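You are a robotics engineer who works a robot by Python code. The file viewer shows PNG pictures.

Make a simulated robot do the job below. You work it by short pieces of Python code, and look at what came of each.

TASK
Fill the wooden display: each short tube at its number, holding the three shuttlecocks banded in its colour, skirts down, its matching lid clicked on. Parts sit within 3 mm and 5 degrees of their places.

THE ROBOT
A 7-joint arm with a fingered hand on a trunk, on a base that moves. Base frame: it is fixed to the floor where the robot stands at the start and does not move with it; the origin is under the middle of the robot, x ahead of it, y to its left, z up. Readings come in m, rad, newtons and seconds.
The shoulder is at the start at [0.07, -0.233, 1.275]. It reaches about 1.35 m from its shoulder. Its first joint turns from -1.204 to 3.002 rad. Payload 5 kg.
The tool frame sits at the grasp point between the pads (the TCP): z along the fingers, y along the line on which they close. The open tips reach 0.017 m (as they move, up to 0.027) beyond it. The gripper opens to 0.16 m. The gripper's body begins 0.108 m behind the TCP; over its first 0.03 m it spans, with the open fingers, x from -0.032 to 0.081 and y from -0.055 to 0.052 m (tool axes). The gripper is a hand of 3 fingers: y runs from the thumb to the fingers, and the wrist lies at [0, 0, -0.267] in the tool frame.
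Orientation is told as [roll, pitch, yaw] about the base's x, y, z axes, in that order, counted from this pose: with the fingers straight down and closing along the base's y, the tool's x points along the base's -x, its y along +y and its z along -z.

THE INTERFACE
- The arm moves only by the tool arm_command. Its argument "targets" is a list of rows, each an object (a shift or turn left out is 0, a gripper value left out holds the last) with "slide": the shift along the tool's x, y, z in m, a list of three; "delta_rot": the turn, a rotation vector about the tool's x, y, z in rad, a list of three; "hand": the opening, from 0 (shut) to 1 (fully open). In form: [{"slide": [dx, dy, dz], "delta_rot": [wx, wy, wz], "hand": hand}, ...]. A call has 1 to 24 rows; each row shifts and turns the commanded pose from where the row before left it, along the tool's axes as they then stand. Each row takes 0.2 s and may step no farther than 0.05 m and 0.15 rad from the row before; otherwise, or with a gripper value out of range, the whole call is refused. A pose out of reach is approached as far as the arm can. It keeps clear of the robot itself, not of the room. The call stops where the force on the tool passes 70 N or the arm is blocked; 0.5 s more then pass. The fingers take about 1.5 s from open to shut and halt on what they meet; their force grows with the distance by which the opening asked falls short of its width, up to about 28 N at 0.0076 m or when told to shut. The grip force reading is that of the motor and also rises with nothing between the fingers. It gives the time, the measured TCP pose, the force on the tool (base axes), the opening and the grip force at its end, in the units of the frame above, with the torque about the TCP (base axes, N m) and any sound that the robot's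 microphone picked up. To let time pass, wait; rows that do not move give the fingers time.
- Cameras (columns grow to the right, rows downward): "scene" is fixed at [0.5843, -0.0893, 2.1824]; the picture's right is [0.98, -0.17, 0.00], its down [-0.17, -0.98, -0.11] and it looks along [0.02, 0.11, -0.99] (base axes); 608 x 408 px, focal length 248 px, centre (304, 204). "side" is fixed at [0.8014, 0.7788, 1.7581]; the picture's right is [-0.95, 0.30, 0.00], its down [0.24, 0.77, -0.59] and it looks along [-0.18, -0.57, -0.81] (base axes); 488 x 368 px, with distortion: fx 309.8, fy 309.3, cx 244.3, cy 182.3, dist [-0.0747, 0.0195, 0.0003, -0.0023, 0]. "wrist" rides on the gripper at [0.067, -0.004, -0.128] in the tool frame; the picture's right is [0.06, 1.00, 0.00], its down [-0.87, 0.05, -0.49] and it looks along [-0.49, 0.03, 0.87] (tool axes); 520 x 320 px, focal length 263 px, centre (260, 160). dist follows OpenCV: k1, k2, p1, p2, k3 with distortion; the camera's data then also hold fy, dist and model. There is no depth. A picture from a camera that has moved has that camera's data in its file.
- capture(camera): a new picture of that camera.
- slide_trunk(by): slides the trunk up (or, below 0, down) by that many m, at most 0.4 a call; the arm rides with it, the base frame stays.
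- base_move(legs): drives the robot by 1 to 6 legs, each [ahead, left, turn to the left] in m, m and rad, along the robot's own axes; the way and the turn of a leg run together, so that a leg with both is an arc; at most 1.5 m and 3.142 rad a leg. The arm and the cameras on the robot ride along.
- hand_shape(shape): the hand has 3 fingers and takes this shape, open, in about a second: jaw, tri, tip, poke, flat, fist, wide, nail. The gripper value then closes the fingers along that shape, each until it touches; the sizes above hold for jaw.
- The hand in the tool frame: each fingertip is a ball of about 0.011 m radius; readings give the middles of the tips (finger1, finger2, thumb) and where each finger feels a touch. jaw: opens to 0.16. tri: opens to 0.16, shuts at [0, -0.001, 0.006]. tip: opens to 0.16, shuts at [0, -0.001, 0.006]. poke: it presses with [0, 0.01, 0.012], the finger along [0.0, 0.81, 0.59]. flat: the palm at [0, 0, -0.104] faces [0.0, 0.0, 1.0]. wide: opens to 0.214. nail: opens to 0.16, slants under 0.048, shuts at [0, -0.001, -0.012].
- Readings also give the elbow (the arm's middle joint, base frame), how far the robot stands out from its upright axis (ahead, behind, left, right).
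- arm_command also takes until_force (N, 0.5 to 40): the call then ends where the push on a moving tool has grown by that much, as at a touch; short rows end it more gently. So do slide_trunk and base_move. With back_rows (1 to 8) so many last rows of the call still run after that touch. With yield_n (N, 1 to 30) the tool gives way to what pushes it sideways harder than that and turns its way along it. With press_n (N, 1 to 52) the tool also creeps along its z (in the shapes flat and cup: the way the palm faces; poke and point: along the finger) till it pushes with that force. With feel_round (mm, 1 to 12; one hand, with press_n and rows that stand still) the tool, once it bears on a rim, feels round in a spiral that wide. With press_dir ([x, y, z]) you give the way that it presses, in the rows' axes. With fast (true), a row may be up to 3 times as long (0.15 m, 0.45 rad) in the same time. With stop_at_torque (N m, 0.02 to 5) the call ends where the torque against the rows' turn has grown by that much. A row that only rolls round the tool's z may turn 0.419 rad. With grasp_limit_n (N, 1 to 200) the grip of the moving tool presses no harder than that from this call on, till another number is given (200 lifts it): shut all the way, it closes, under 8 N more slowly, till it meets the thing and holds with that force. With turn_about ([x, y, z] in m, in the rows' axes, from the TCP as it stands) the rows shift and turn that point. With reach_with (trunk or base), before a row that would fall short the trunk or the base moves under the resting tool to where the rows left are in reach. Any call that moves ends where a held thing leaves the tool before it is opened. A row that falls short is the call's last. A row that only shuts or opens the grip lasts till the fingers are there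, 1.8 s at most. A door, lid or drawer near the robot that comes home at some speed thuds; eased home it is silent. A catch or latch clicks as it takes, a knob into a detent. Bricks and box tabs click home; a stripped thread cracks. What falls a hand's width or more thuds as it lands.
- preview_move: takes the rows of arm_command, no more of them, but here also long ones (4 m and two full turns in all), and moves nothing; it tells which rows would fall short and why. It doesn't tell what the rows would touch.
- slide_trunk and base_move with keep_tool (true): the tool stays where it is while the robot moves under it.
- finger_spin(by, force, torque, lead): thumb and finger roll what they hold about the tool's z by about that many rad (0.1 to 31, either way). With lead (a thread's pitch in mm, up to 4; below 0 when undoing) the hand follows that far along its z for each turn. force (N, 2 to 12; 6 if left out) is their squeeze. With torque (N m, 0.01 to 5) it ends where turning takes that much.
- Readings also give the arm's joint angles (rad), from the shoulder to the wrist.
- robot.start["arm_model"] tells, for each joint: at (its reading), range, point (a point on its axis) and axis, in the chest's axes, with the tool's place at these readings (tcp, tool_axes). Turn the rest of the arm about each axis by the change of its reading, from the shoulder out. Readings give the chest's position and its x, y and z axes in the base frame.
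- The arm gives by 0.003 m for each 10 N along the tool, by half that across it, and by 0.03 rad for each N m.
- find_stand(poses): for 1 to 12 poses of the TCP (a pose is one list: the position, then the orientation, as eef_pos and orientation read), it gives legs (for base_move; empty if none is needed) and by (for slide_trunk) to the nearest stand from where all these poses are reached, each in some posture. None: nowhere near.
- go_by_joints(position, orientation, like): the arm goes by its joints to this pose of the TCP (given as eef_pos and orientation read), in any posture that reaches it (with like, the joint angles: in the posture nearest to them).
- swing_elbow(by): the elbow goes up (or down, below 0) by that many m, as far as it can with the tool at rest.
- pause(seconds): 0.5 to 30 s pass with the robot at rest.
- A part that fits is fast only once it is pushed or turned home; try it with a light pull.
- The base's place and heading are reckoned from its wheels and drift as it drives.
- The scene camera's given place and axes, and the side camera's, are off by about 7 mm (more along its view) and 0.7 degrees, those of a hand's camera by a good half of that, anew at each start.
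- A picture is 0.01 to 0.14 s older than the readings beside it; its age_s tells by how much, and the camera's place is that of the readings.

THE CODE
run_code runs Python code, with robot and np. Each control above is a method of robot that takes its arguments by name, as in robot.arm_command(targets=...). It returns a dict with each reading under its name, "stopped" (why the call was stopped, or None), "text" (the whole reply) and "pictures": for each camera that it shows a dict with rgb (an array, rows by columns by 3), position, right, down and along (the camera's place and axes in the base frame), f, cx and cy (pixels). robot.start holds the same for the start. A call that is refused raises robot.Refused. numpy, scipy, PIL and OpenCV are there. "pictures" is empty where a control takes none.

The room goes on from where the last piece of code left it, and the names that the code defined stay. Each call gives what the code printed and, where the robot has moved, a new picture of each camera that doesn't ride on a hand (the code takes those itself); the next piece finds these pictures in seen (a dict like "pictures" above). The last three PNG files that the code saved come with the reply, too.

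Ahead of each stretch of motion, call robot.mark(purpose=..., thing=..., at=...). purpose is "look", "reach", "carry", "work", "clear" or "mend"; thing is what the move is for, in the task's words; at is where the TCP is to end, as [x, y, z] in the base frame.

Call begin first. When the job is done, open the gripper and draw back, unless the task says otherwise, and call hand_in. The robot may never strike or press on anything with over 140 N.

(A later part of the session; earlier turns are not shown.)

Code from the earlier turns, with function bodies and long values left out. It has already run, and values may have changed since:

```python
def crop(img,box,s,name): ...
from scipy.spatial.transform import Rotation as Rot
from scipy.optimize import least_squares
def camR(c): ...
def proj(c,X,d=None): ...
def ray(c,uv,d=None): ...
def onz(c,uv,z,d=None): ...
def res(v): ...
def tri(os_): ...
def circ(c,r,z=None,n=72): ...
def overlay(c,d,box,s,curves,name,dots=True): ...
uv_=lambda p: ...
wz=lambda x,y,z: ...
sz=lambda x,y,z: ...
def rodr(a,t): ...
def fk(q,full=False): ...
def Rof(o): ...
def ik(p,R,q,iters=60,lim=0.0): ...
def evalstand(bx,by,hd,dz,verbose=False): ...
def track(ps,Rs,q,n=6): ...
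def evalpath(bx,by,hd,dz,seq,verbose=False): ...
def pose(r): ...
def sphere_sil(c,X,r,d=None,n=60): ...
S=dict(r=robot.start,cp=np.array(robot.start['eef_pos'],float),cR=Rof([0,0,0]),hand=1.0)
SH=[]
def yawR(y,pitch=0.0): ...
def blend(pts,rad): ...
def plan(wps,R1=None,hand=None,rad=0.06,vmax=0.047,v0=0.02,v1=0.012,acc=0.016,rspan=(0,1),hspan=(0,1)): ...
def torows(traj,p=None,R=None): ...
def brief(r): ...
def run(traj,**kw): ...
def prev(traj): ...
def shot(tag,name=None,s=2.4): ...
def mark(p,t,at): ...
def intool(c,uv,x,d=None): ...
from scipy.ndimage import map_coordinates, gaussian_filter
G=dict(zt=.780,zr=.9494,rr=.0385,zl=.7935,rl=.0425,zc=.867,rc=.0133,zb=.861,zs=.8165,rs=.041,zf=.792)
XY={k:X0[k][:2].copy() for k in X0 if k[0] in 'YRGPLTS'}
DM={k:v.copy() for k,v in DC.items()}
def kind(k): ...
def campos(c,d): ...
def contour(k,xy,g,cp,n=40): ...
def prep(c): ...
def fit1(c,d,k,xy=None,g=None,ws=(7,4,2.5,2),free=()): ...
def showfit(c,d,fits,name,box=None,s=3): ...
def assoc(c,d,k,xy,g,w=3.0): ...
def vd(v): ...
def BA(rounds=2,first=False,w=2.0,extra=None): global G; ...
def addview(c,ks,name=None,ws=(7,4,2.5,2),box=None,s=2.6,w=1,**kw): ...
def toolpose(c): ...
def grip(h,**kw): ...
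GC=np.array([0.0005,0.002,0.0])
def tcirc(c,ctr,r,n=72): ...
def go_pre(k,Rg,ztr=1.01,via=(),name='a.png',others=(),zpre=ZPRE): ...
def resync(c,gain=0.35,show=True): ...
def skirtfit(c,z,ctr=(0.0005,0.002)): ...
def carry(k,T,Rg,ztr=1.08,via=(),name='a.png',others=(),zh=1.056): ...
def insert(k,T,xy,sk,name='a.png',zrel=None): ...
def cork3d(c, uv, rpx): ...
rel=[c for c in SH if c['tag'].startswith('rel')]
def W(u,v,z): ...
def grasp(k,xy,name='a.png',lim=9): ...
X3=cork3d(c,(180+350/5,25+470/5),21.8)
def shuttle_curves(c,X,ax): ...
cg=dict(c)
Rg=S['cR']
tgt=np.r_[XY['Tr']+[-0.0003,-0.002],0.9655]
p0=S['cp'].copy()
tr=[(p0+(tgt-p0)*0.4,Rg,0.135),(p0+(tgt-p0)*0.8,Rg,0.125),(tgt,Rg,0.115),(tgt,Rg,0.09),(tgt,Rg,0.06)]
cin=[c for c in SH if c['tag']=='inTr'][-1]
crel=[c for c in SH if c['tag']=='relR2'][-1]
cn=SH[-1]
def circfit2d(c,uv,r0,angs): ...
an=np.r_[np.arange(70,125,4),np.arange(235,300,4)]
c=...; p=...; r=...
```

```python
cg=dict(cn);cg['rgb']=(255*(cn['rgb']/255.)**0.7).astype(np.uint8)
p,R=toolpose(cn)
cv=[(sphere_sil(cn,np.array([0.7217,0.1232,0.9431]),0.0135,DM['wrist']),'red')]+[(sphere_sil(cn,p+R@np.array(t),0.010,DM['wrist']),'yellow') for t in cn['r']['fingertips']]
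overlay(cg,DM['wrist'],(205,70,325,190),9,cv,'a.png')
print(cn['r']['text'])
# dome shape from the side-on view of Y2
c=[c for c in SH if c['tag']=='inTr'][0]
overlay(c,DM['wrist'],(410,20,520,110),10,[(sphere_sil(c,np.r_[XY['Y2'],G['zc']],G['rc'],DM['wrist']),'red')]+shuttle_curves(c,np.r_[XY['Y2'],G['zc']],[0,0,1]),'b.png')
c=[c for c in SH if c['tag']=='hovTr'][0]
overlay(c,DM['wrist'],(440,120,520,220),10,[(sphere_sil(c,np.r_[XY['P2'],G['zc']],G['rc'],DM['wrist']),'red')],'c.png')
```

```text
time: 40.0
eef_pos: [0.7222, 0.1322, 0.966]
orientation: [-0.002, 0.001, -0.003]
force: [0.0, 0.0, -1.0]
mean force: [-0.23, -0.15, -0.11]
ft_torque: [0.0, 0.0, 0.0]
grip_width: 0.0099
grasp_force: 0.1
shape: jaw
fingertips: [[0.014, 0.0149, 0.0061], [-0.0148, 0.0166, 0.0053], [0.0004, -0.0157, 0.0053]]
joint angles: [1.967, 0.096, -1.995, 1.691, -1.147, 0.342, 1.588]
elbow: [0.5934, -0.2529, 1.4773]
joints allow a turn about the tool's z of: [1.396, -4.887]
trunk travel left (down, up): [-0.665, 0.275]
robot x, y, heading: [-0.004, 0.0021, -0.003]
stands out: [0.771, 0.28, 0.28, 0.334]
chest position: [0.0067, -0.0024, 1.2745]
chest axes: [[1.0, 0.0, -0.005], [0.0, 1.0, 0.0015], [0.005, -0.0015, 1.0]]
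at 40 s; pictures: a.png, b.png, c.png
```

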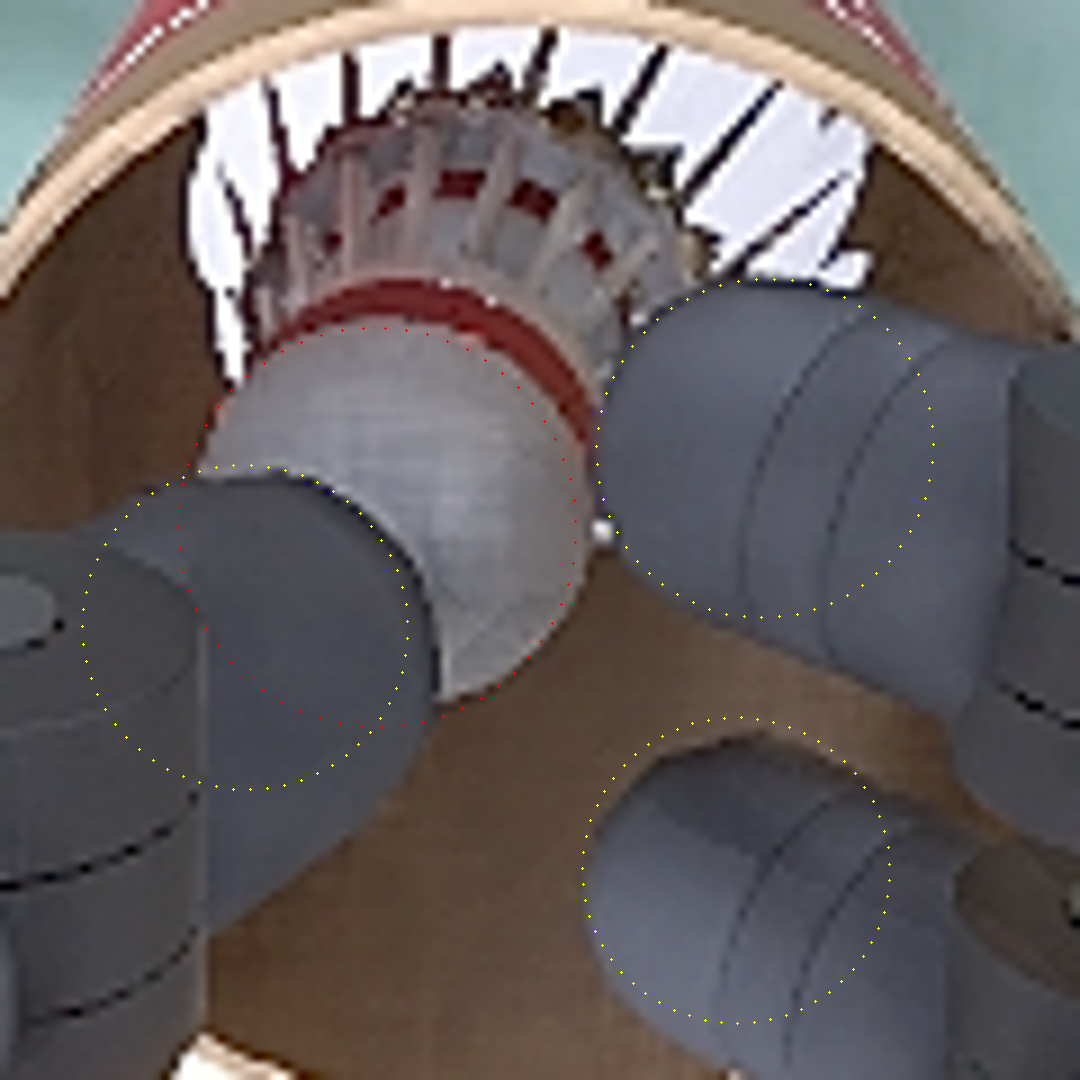

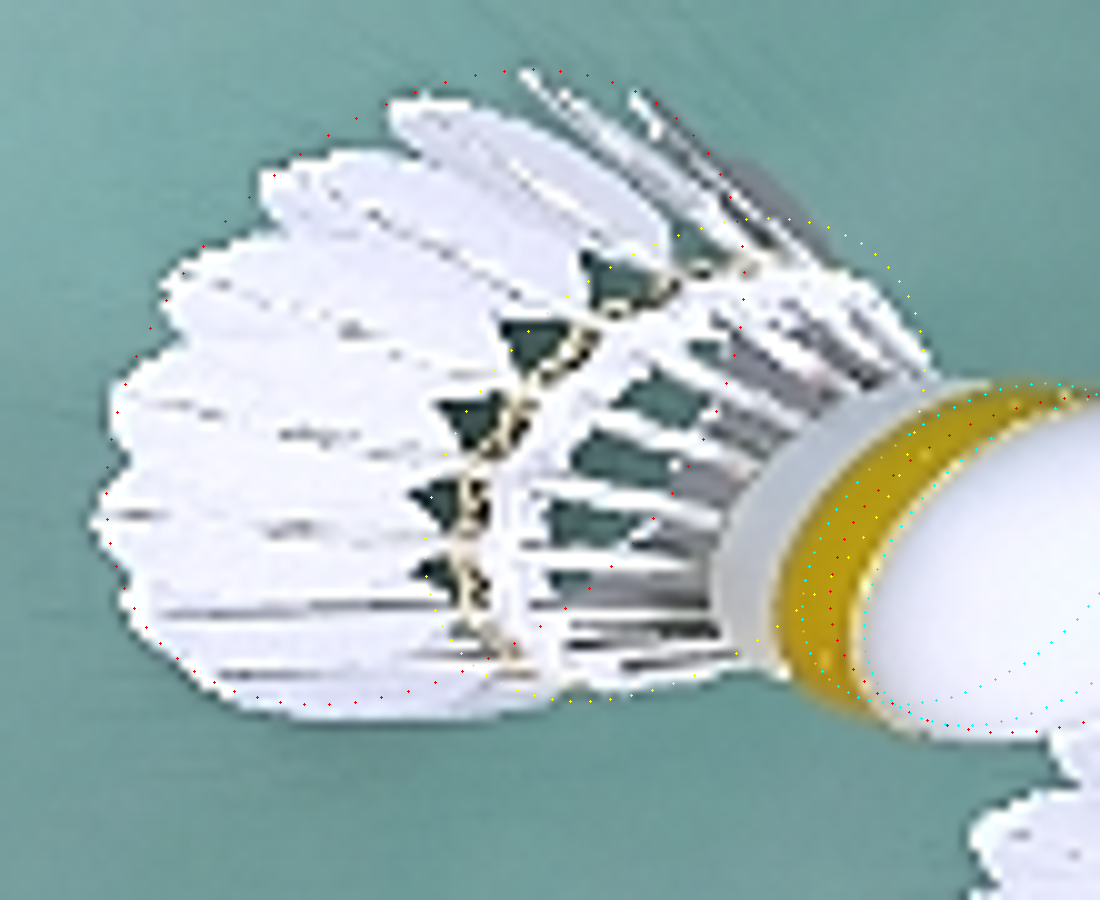

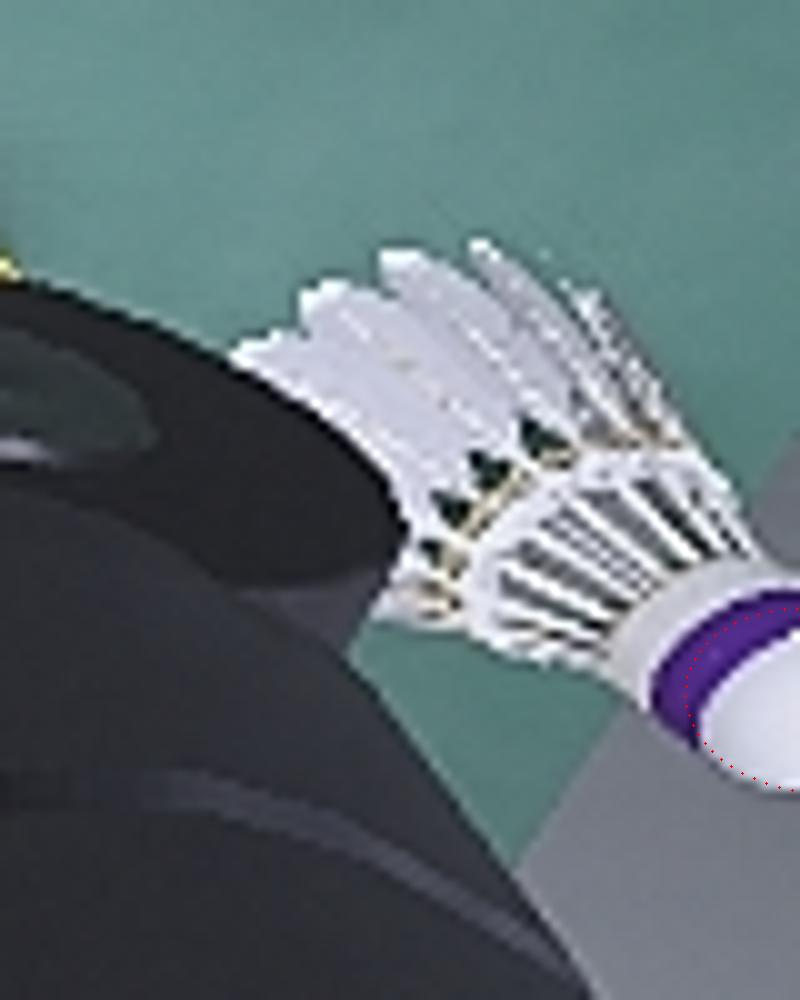

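```python
resync(SH[-1],gain=0.6)
Rg=S['cR'];T=XY['Tr']
pts=[np.r_[T+[-0.002,-0.0045],0.9648],np.r_[T+[-0.002,-0.0055],0.9615],np.r_[T+[-0.002,-0.003],0.9605],np.r_[T+[-0.002,-0.0005],0.9603]]
mark('mend','red-banded shuttlecock',pts[-1])
r=run([(p_,Rg,None) for p_ in pts],until_force=4);print(r['fingertips'])
c=shot('nudge2');resync(c);p,R=toolpose(c);print(p,fit1(c,DM['wrist'],'Tr')['xy']-XY['Tr'])
cg=dict(c);cg['rgb']=(255*(c['rgb']/255.)**0.7).astype(np.uint8)
overlay(cg,DM['wrist'],(190,55,340,200),7,shuttle_curves(c,np.r_[T,0.938],[0,0,1]),'a.png')
```

```text
cam-derived err [-0.7  0.8 -0.1] [ 0.6 -3.3 -2.6]
t 41.2 pos [0.7222, 0.1328, 0.9595] ori [-0.002, 0.001, -0.003] err [ 0.7  1.  -0.8] [-0.002  0.001 -0.003] F [0.3, 0.3, 0.8] w 0.0102 0.1 stop None
    touch: [-, -, [-0.0009, -0.0113, 0.0151]] | joints allow a turn about the tool's z of: [1.396, -4.887]
[[0.014, 0.0149, 0.0061], [-0.0159, 0.016, 0.0062], [0.0003, -0.0166, 0.0053]]
cam-derived err [-0.6 -1.2  0. ] [ 0.  -1.6 -3.4]
[0.72092288 0.13057447 0.96031005] [-0.00090423 -0.0008093 ]
at 41 s; pictures: scene, side, a.png
```

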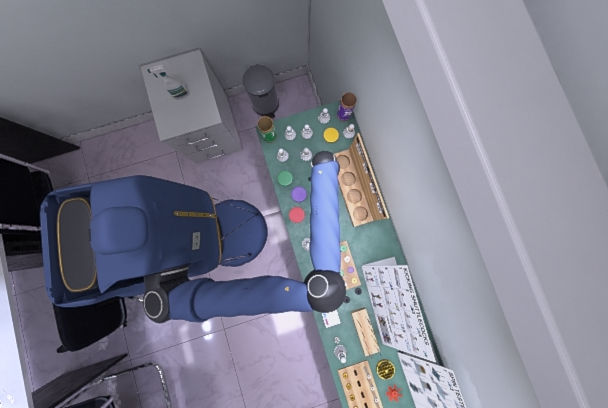

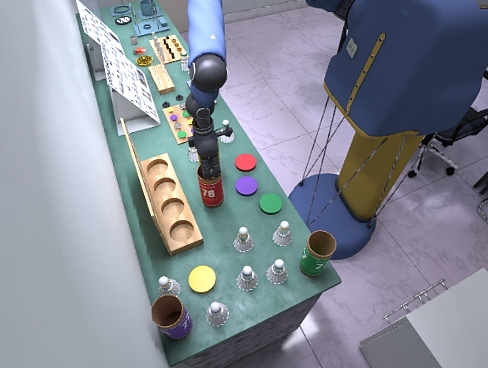

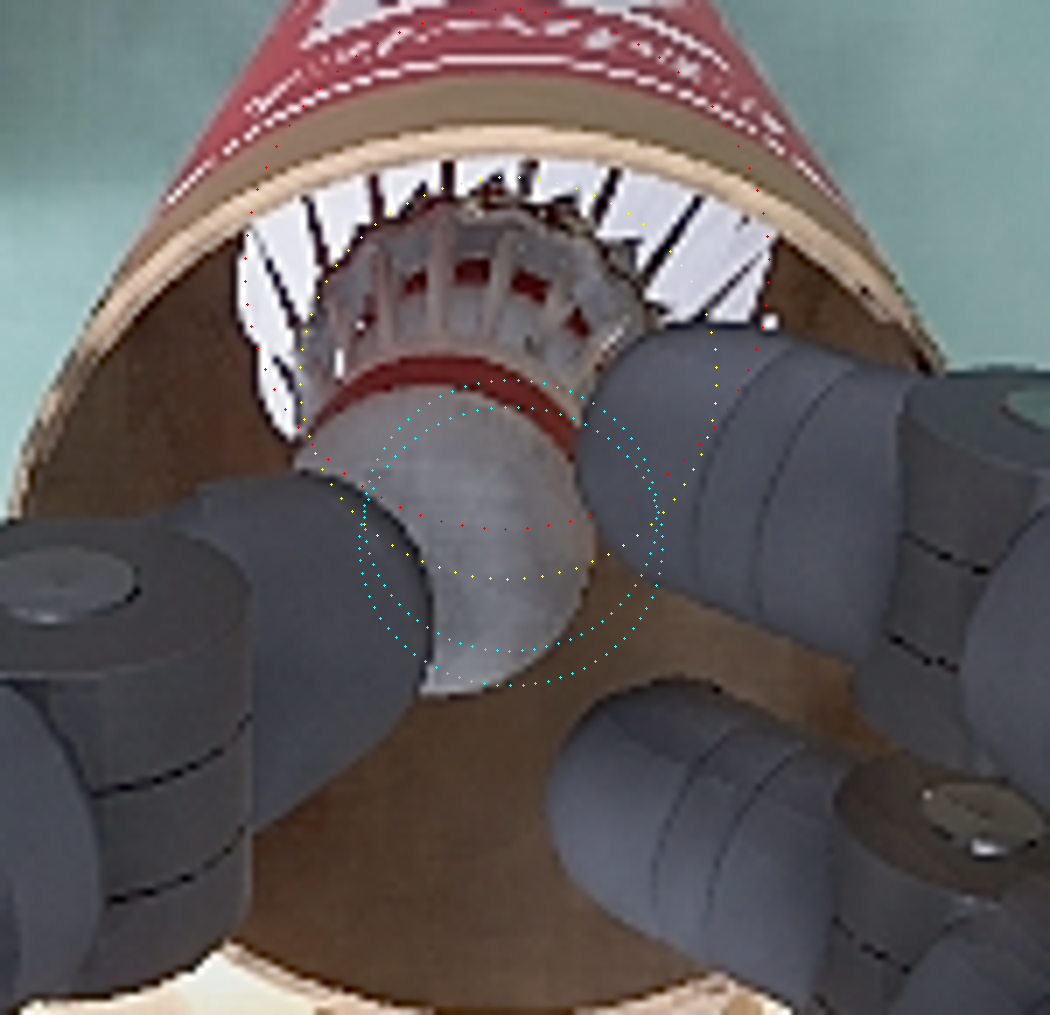

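```python
resync(SH[-1],gain=0.5)
p0=S['cp'].copy()
r=run([(p0+[0.0003,0.001,-0.0003],Rg,0.04),(p0+[0.0005,0.0022,-0.0005],Rg,0.012)],until_force=4);print(r['fingertips'])
c=shot('nudge3');resync(c);p,R=toolpose(c);Ft=fit1(c,DM['wrist'],'Tr');print(p,Ft['xy']-XY['Tr'])
cg=dict(c);cg['rgb']=(255*(c['rgb']/255.)**0.7).astype(np.uint8)
overlay(cg,DM['wrist'],(190,55,340,200),7,shuttle_curves(c,np.r_[Ft['xy'],0.935],[0,0,1]),'a.png')
```

```text
cam-derived err [-0.4 -0.8  0. ] [ 0.  -1.6 -3.4]
t 41.9 pos [0.7215, 0.1353, 0.9589] ori [-0.002, 0.001, -0.003] err [-0.1  2.1 -0.9] [-0.002  0.001 -0.003] F [-1.0, 0.1, 1.6] w 0.0094 3.1 stop None
    touch: [-, -, [-0.0009, -0.0099, 0.0135]] | joints allow a turn about the tool's z of: [1.396, -4.887]
[[0.0155, 0.014, 0.0043], [-0.0147, 0.0139, 0.0048], [0.0001, -0.0138, 0.0038]]
cam-derived err [ 0.6  0.2 -0.9] [ 3.7 -2.9 -3.4]
[0.72218374 0.1333378  0.95890926] [-0.00010932 -0.00023247]
at 43 s; pictures: scene, side, a.png
```

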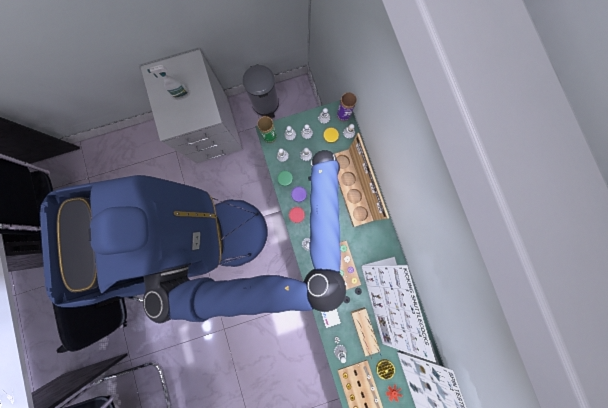

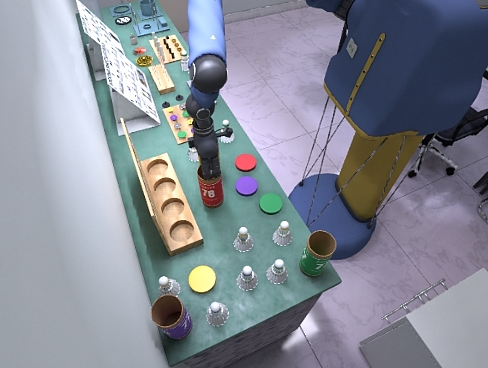

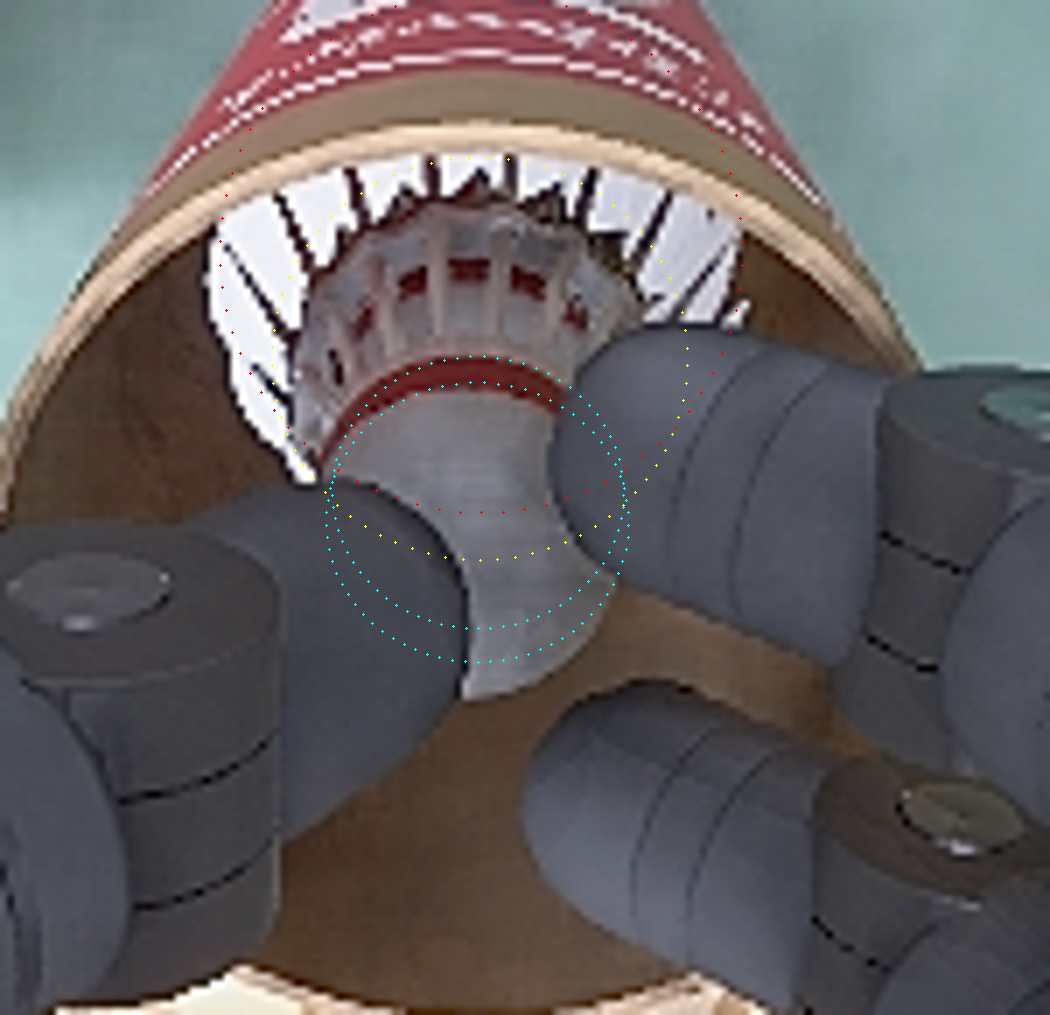

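```python
LC=np.array([0.0003,0.0005,0]);LN={'r':'red','g':'green','p':'purple','y':'yellow'};HL=0.64
def go_lid(k,Rg,ztr=1.0,via=(),name='a.png',others=(),zpre=0.85,hspan=(0.15,0.7)):
    tgt=np.r_[XY[k],0.803]-Rg@LC
    mark('reach',LN[k[1]]+' lid',tgt)
    w=[np.r_[S['cp'][:2],ztr]]+[np.array(v,float) for v in via]+[np.r_[tgt[:2],ztr],np.r_[tgt[:2],zpre]]
    tr=plan(w,Rg,hand=HL,rad=[0.025]+[0.1]*len(via)+[0.06],rspan=(0.1,0.8),hspan=hspan,v0=0.015)
    t=robot.preview_move(targets=torows(tr[:24]))['text']
    if 'every row is in reach' not in t: print(t);return None
    r=run(tr);c=shot('pre'+k);resync(c)
    return addview(c,[k]+list(others),name,ws=(9,5,2.5,2))
S['hand']=0.06
F=go_lid('Lr',yawR(0.5),others=['Lp'])
print(S['r']['fingertips'])
```

```text
t 46.5 pos [0.5549, 0.0044, 0.8508] ori [0.005, 0.004, 0.502] err [-0.1  1.7  0.8] [0.002 0.006 0.002] F [0.2, 0.8, -0.3] w 0.1005 0.0 stop None
    joints allow a turn about the tool's z of: [1.745, -4.363]
cam-derived err [-0.7 -1.3 -0.4] [3.9 3.3 3.3]
preLr {'Lr': ((-0.8, -0.3), 21, 0.19), 'Lp': ((-1.2, -1.0), 16, 0.16)}
[[0.0153, 0.061, 0.0075], [-0.0158, 0.0603, 0.0056], [-0.0002, -0.063, 0.0056]]
at 46 s; pictures: scene, side, a.png
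```

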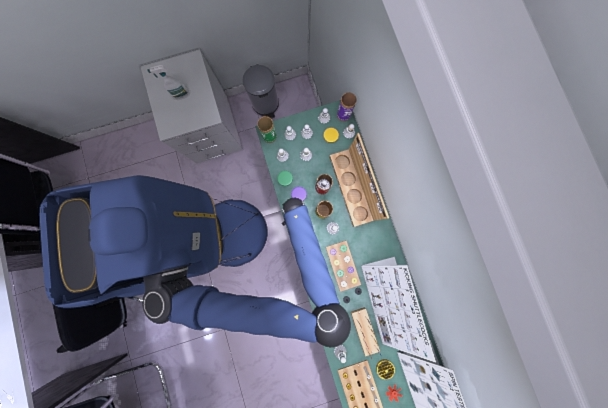

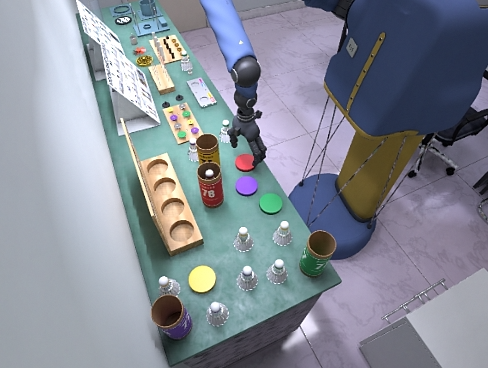

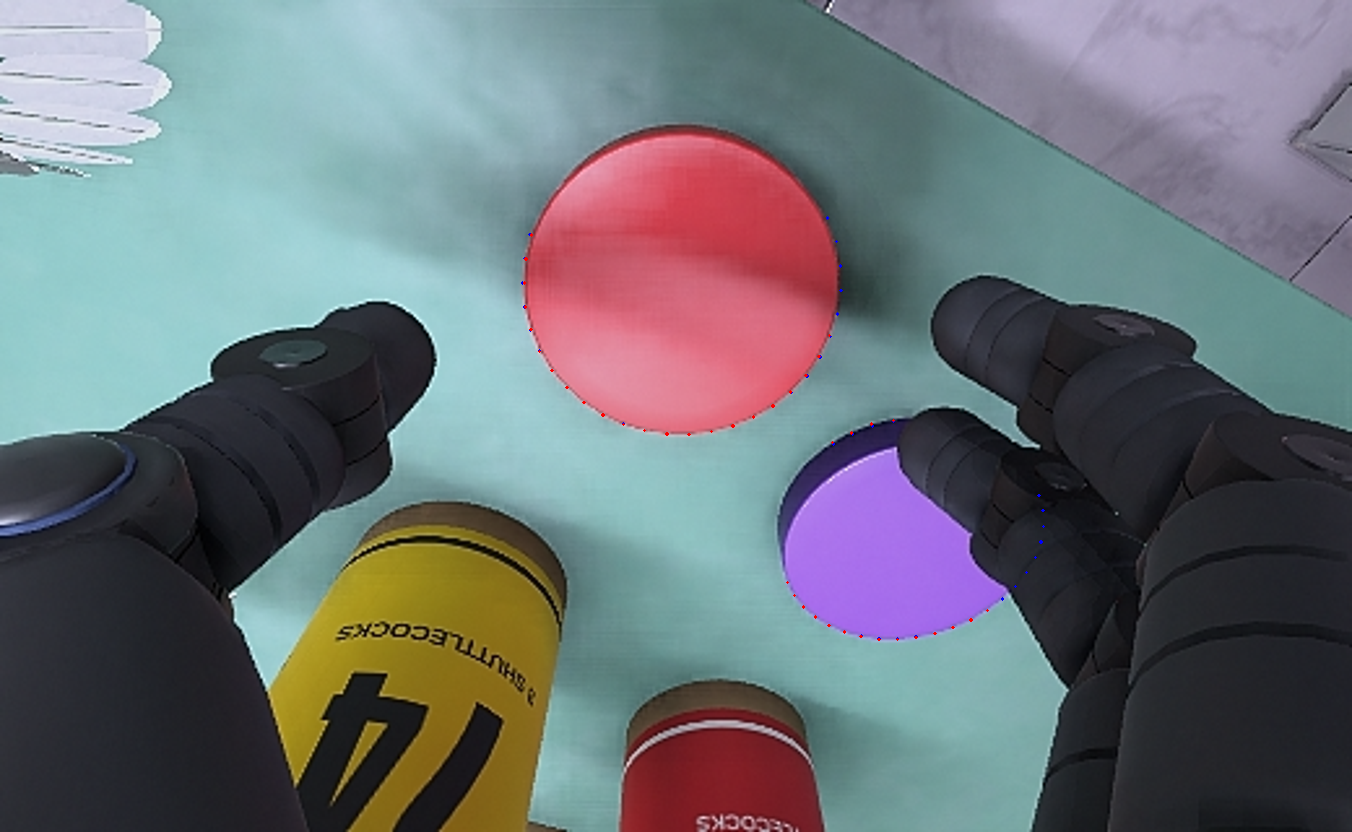

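```python
BA(2)
c=SH[-1];d=DM['wrist']
cv=[]
for k in ['Lp','Lr']:
    cv+=[(circ(np.r_[XY[k],G['zl']],G['rl'],n=120),'yellow'),(circ(np.r_[XY[k],G['zt']],G['rl'],n=120),'cyan')]
overlay(c,d,(190,35,410,255),5.5,cv,'a.png')
cs=dict(seen['side'])
overlay(cs,DM['side'],(190,150,230,195),20,[(circ(np.r_[XY['Tr'],G['zr']],0.039),'cyan'),(sphere_sil(cs,np.r_[XY['Tr'],0.937],0.0135,DM['side']),'red')],'b.png')
cs=dict(seen['scene'])
overlay(cs,DM['scene'],(310,168,340,198),25,[(circ(np.r_[XY['Tr'],G['zr']],0.039),'cyan'),(sphere_sil(cs,np.r_[XY['Tr'],0.937],0.0135,DM['scene']),'red')],'c.png')
print(XY['Tr'],XY['Lr'])
```

```text
med res [0.25, 0.21, 0.14, 0.11, 0.15, 0.1, 0.12, 0.18, 0.12, 0.08, 0.17, 0.1]
wrist [-0.9  2.4  1.4 -4.1  2.6 -7.9] +- [0.8 1.3 2.1 1.3 1.2 1.4]
{'zt': 0.7861, 'zr': 0.9565, 'rr': 0.0389, 'zl': 0.7987, 'rl': 0.0432, 'zc': 0.8703, 'rc': 0.0136, 'zb': 0.87, 'zs': 0.8232, 'rs': 0.0412, 'zf': 0.7938} sd zt 0.0025
[0.72306023 0.13163232] [0.55414954 0.00249848]
at 46 s; pictures: a.png, b.png, c.png
```

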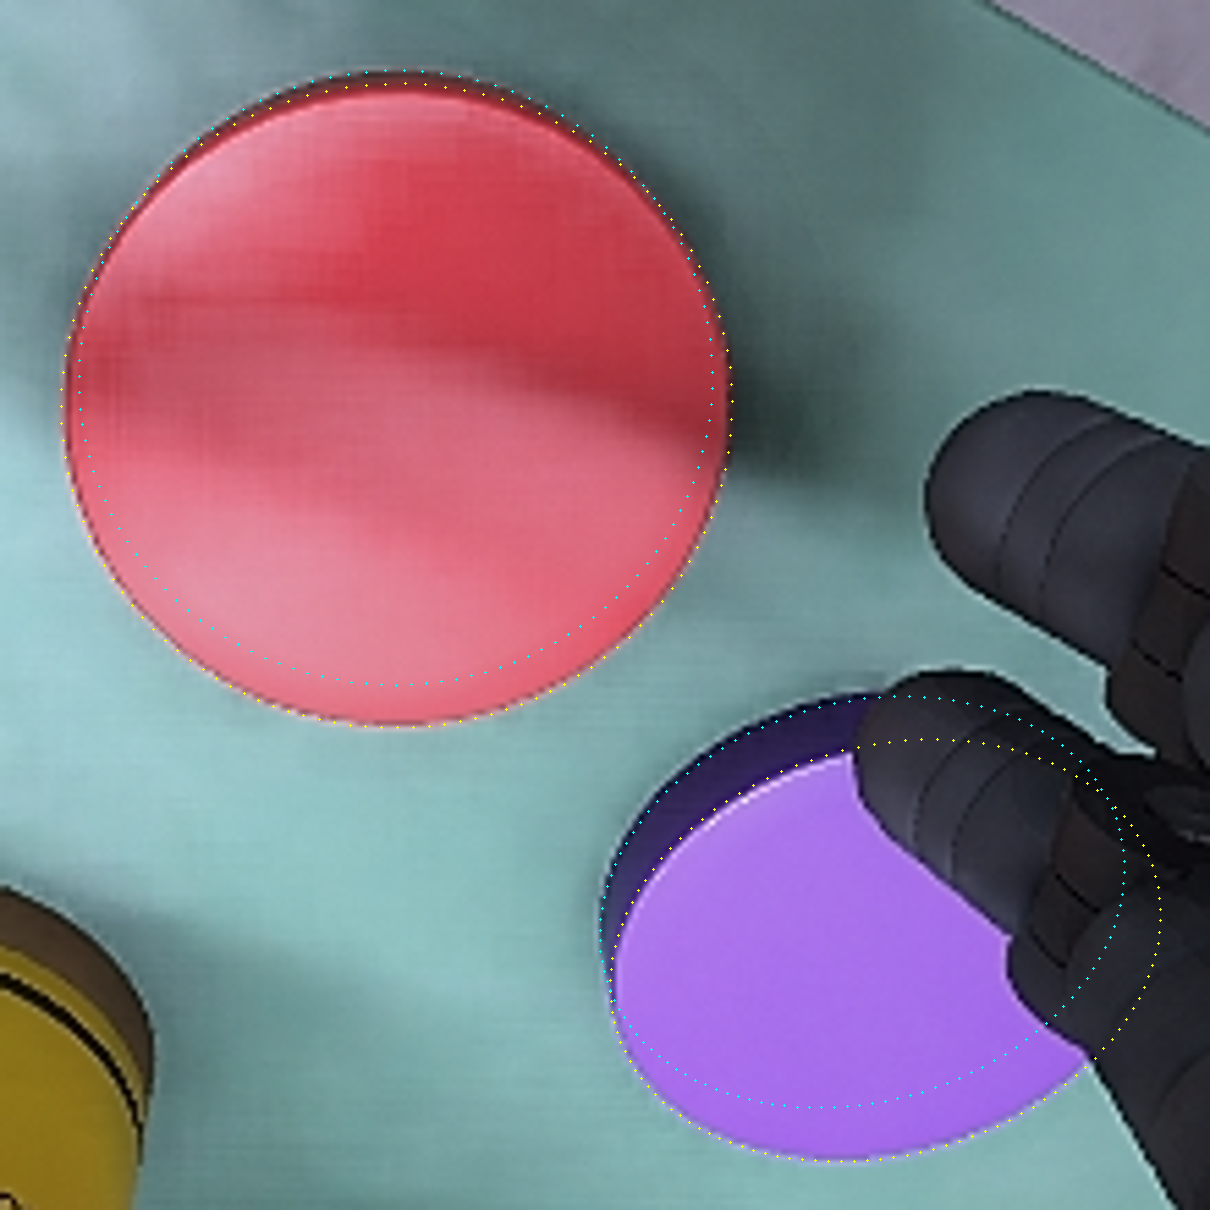

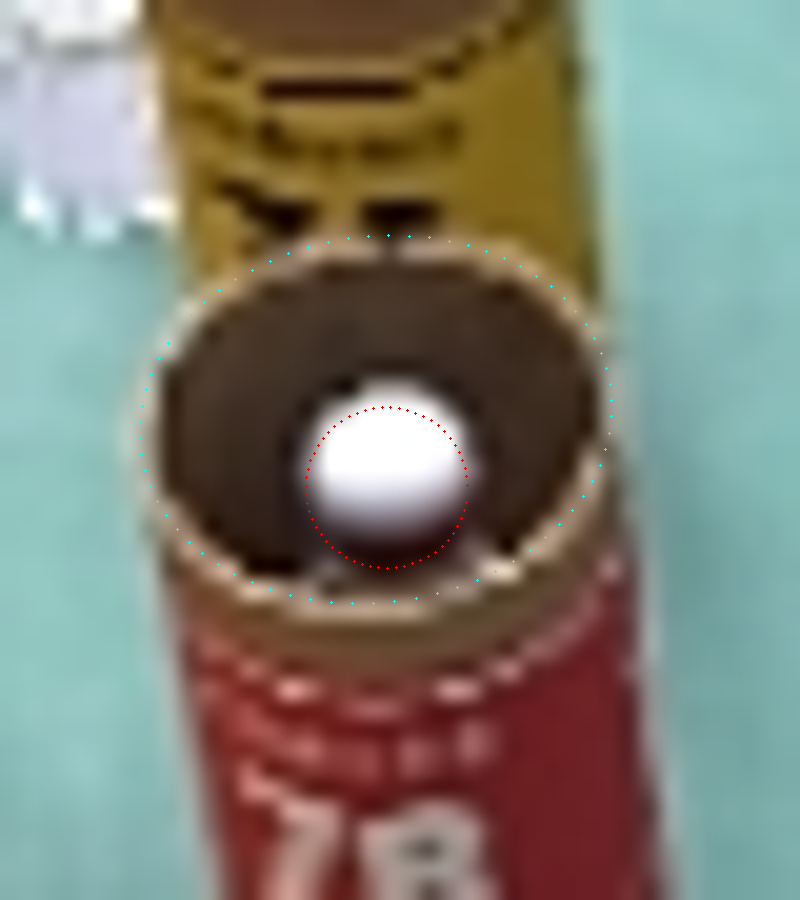

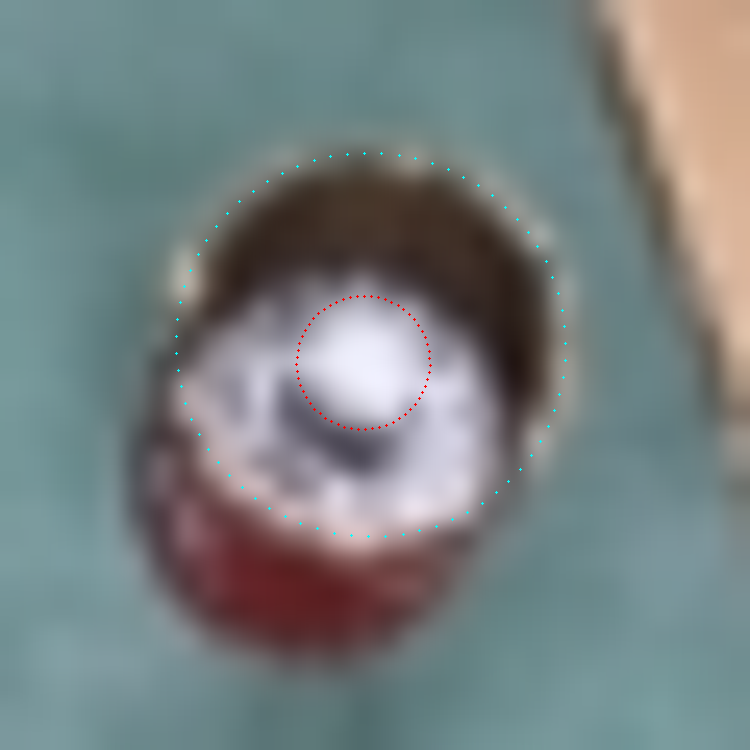

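```python
Rg=S['cR'];xy=fit1(SH[-1],DM['wrist'],'Lr')['xy'];tgt=np.r_[xy,0.811]-Rg@LC
r=run(plan([np.r_[tgt[:2],0.83],tgt],rad=0.008,v0=0.014,v1=0.008,acc=0.008))
c=shot('lowLr');resync(c)
cpb=S['cp'].copy()
r=run([(cpb+[0,0,-0.002*i],Rg,None) for i in range(1,9)],until_force=2)
c=shot('touchLr','a.png');p,R=toolpose(c);print(p,r['fingertips']);S['cp']=p.copy();S['cR']=Rg
Fl=fit1(c,DM['wrist'],'Lr');print('lid in tool',(R.T@(np.r_[Fl['xy'],G['zl']]-p)*1e3).round(1))
```

```text
t 47.6 pos [0.555, 0.0023, 0.8112] ori [0.005, 0.003, 0.502] err [0.6 0.2 0.2] [0.003 0.005 0.002] F [1.2, -0.2, 0.0] w 0.1005 0.1 stop None
    joints allow a turn about the tool's z of: [1.745, -4.363]
cam-derived err [-0.5  0.3 -0.5] [4.5 3.9 1.7]
t 49.8 pos [0.5543, 0.0025, 0.7993] ori [0.006, 0.003, 0.502] err [0.  0.3 4.5] [0.004 0.006 0.002] F [-0.7, 0.6, -0.2] w 0.1006 0.1 stop stopped in row 8: the force on the tool changed by as much as was asked; the commanded pose now lies on the row's line, as far along as the tool got
    touch: [-, [-0.0179, 0.0656, 0.0199], -] | joints allow a turn about the tool's z of: [1.745, -4.363] | stopped in row 8: the force on the tool changed by as much as was asked; the commanded pose now lies on the row's line, as far along as the tool got
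[0.55375335 0.00231254 0.79835821] [[0.015, 0.0621, 0.0073], [-0.0148, 0.0615, 0.0077], [-0.0002, -0.063, 0.0056]]
lid in tool [-1.7  0.7 -0.4]
at 50 s; pictures: scene, side, a.png
```

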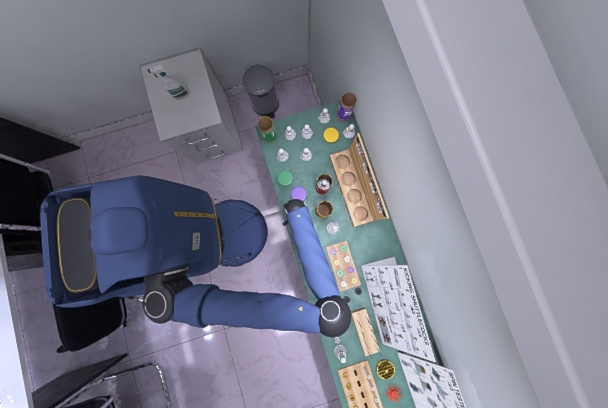

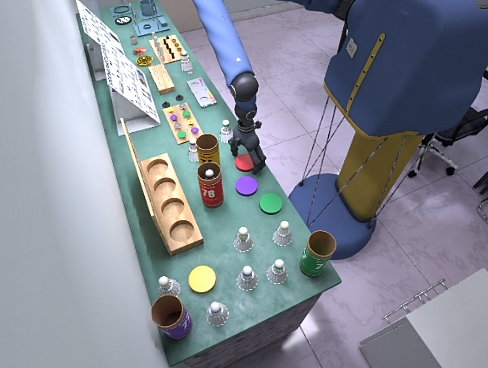

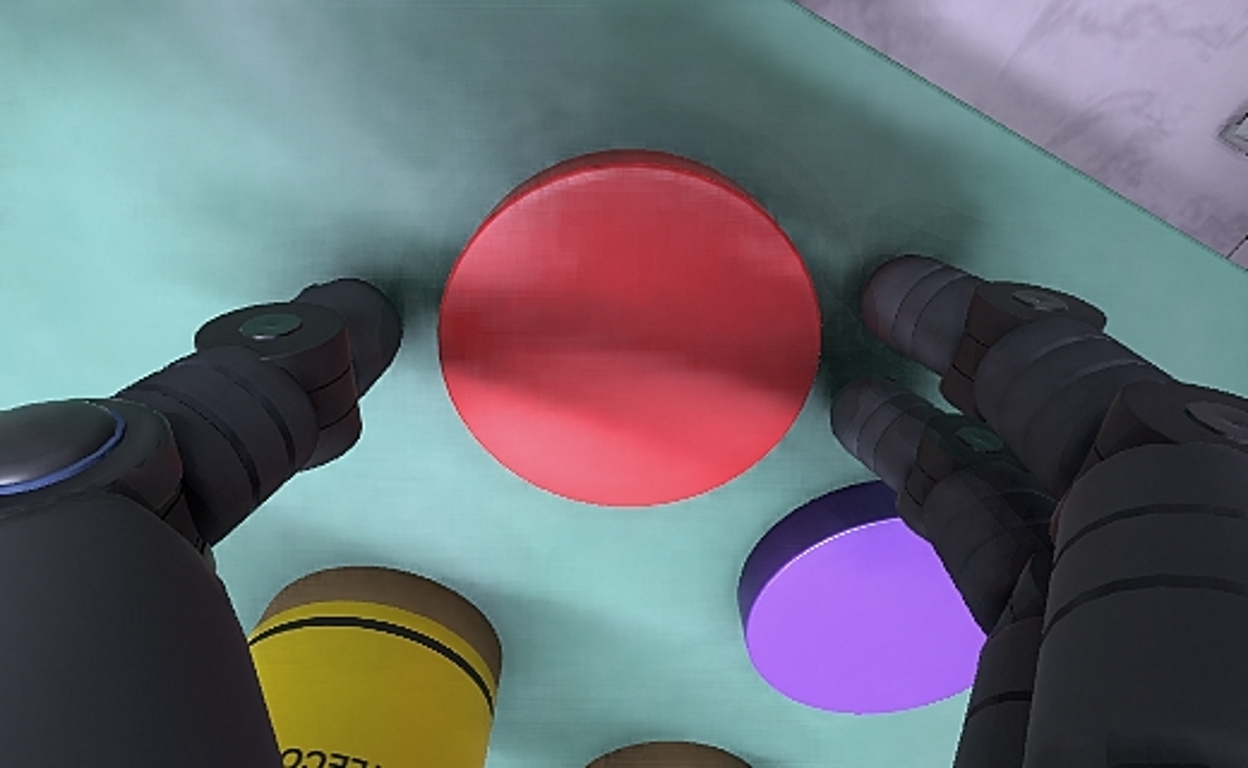

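```python
Gold=dict(G)
EX=lambda D,g,xy:[(g['zr']-0.9510)/0.0002]
BA(3,extra=EX)
ZG=0.868;ZREL=0.9665
c=SH[-1];p,R=toolpose(c);Fl=fit1(c,DM['wrist'],'Lr');print('lid in tool',(R.T@(np.r_[Fl['xy'],G['zl']]-p)*1e3).round(1))
for tag in ['gripR1','gripR3','gripR2']:
    cc=[a for a in SH if a['tag']==tag][0];pp,RR=toolpose(cc);Fk=fit1(cc,DM['wrist'],'R1',xy=(pp+RR@GC)[:2]);print(tag,(RR.T@(np.r_[Fk['xy'],G['zc']]-pp)*1e3).round(1),Fk['n'])
cc=SH[3];pp,RR=toolpose(cc);tru=RR.T@(np.r_[XY['R1'],G['zt']]-pp);SKB=tru[:2]-skirtfit(cc,tru[2]);print(tru,SKB)
S['cp']=p.copy()
tr=[(p+[0.001,0.0005,0.0004],Rg,0.6),(p+[0.001,0.0005,0.0004],Rg,0.0)]
r=run(tr,grasp_limit_n=22);print(r['fingertips'])
c=shot('gripLr','a.png');resync(c)
```

```text
med res [0.23, 0.22, 0.14, 0.12, 0.15, 0.09, 0.12, 0.18, 0.13, 0.1, 0.16, 0.1]
wrist [-1.  -0.2  6.1 -4.1  2.6 -7.9] +- [0.8 0.6 0.6 1.3 1.2 1.4]
{'zt': 0.7807, 'zr': 0.951, 'rr': 0.0389, 'zl': 0.7933, 'rl': 0.0432, 'zc': 0.8648, 'rc': 0.0136, 'zb': 0.8645, 'zs': 0.8177, 'rs': 0.0412, 'zf': 0.7883} sd zt 0.0008
lid in tool [-1.7  0.6  5.1]
gripR1 [0.8 2.5 5.4] 17
gripR3 [-0.3 -3.7  2. ] 7
gripR2 [-0.5  4.1  5. ] 20
[0.00114982 0.00340379 0.08919482] [-0.00047083  0.00041451]
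t 51.1 pos [0.5546, 0.0035, 0.7994] ori [0.005, 0.003, 0.502] err [-0.2  0.7  0.6] [0.003 0.005 0.002] F [-0.6, -0.9, -0.4] w 0.077 21.7 stop None
    touch: [[0.0129, 0.0443, 0.006], [-0.0125, 0.0464, 0.0052], [-0.0015, -0.0379, 0.0033]] | joints allow a turn about the tool's z of: [1.745, -4.363]
[[0.0151, 0.0521, 0.0056], [-0.0151, 0.0528, 0.0056], [0.0, -0.0467, 0.0034]]
cam-derived err [ 0.3 -0.  -0.8] [3.8 1.8 3. ]
at 51 s; pictures: scene, side, a.png
```

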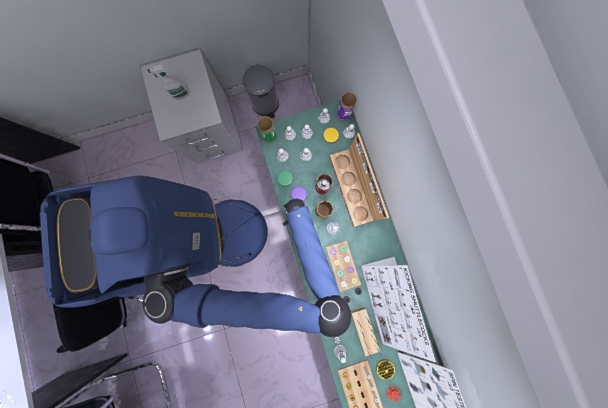

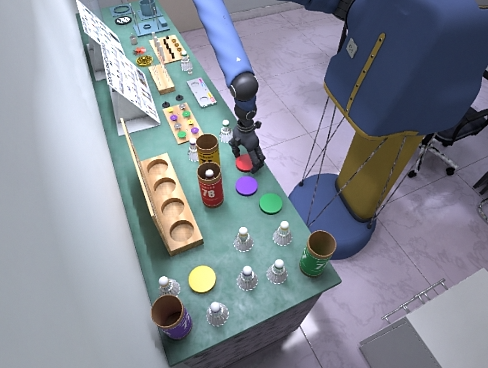

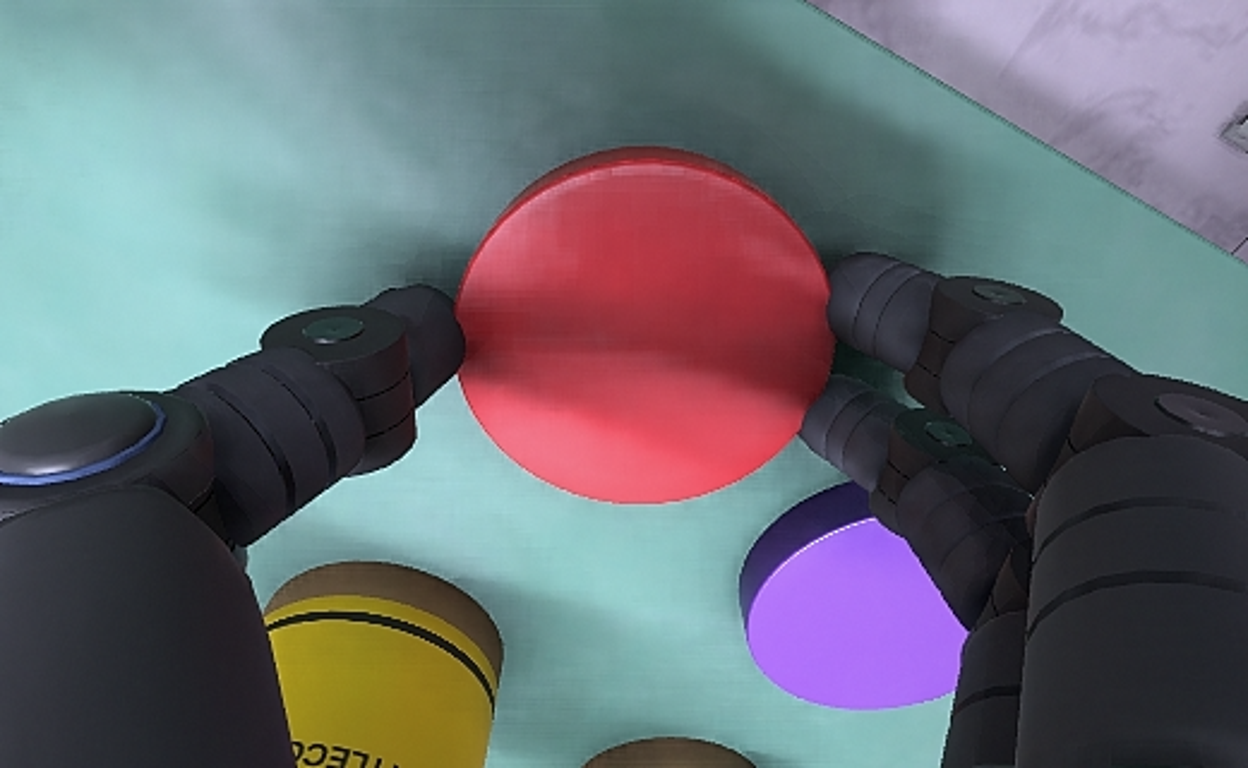

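```python
def lid_in_hand(c,name=None,init=(0.0,0.004,0.003),r0=0.0425):
    prep(c);p,R=toolpose(c);d=DM['wrist'];im=c['rgb'].astype(float)+12;ch=im/im.sum(2,keepdims=True)*600;ch=np.stack([gaussian_filter(ch[...,i],0.7) for i in range(3)],-1)
    t=np.radians(np.r_[np.arange(120,245,3)]);t2=np.radians(np.arange(-58,50,3))
    def model(v):
        ax=Rot.from_rotvec([v[3],v[4],0]).as_matrix()
        a=np.stack([G['rl']*np.cos(t),G['rl']*np.sin(t),0*t],1);b=np.stack([G['rl']*np.cos(t2),G['rl']*np.sin(t2),0*t2+G['zl']-G['zt']],1)
        return p+(np.vstack([a,b])@ax.T+v[:3])@R.T
    v=np.r_[init,0,0];v[2]=S.get('lidz',0.0051);z0=v[2]
    for w_ in (6,3,2):
        u=proj(c,model(v),d);ce=proj(c,p+R@v[:3],d)[0];nr=(u-ce)/np.linalg.norm(u-ce,axis=1)[:,None]
        s=np.arange(-w_-1,w_+1.01,0.25);pts=u[:,None]+s[None,:,None]*nr[:,None]
        pr=np.stack([map_coordinates(ch[...,i],[pts[...,1]-.5,pts[...,0]-.5],order=1) for i in range(3)],-1);g=np.linalg.norm(pr[:,6:-2]-pr[:,2:-6],axis=2);j=g.argmax(1)
        ok=(g.max(1)>12)&~c['occ'][u[:,1].astype(int),u[:,0].astype(int)];e=u+s[4:-4][j][:,None]*nr
        v=least_squares(lambda x:np.r_[((proj(c,model(x*1e-3),d)-e)*nr).sum(1)[ok],(x[2]-z0*1e3)/0.1,x[3:]/1.0],v*1e3,loss='soft_l1',f_scale=.3).x*1e-3
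    if name: overlay(c,d,(170,30,370,230),5,[(model(v),'yellow')],name)
    return v[:3]
cg_=SH[-1];S['lidz']=toolpose(cg_)[0][2]-G['zl'];S['lidR']=toolpose(cg_)[1]
lt=lid_in_hand(cg_,'b.png');print('lid in hand',(lt*1e3).round(1));S['lid']=lt
def carry_lid(k,T,yaw,via=(),ztr=1.015,others=(),name='a.png',Rn=None):
    Rg=yawR(yaw) if Rn is None else Rn;hov=np.r_[XY[T],0.984]-Rg@np.r_[S['lid'][:2],0]
    mark('carry',LN[k[1]]+' lid',[*hov[:2],0.957])
    w=[np.r_[S['cp'][:2],ztr]]+[np.array(v,float) for v in via]+[np.r_[hov[:2],ztr],hov]
    tr=plan(w,Rg,rad=[0.07]+[0.1]*len(via)+[0.03],rspan=(0.15,0.85),v0=0.012,v1=0.006,acc=0.014)
    t=robot.preview_move(targets=torows(tr[:24]))['text']
    if 'every row is in reach' not in t: print(t);return None
    r=run(tr);c=shot('hov'+k);resync(c);print(r['fingertips'])
    F=addview(c,list(others),name);lt=lid_in_hand(c);p,R=toolpose(c)
    print('lid in hand',(lt*1e3).round(1),'lid-tube',(((p+R@lt)[:2]-XY[T])*1e3).round(1));return F
F=carry_lid('Lr','Tr',0.13,others=['Ty','Y2','S4'])
```

```text
lid in hand [-0.6  3.8  4.9]
t 54.0 pos [0.7226, 0.1289, 0.9819] ori [0.003, 0.0, 0.132] err [-0.4  1.2 -2.1] [0.003 0.    0.002] F [-0.2, -1.0, -0.3] w 0.0767 22.2 stop None
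    touch: [[0.0126, 0.0448, 0.0063], [-0.0133, 0.0462, 0.0057], [-0.0007, -0.0382, 0.0035]] | joints allow a turn about the tool's z of: [1.571, -4.712]
cam-derived err [ 1.  -0.  -1.5] [ 4.  -1.7  0.5]
[[0.0151, 0.0521, 0.0056], [-0.0151, 0.0528, 0.0056], [0.0, -0.0467, 0.0034]]
hovLr {'Ty': ((0.6, -0.5), 16, 0.18), 'Y2': ((1.1, -0.8), 24, 0.11)}
lid in hand [-1.3  3.7  5.8] lid-tube [1.8 0. ]
at 54 s; pictures: scene, side, b.png, a.png
```

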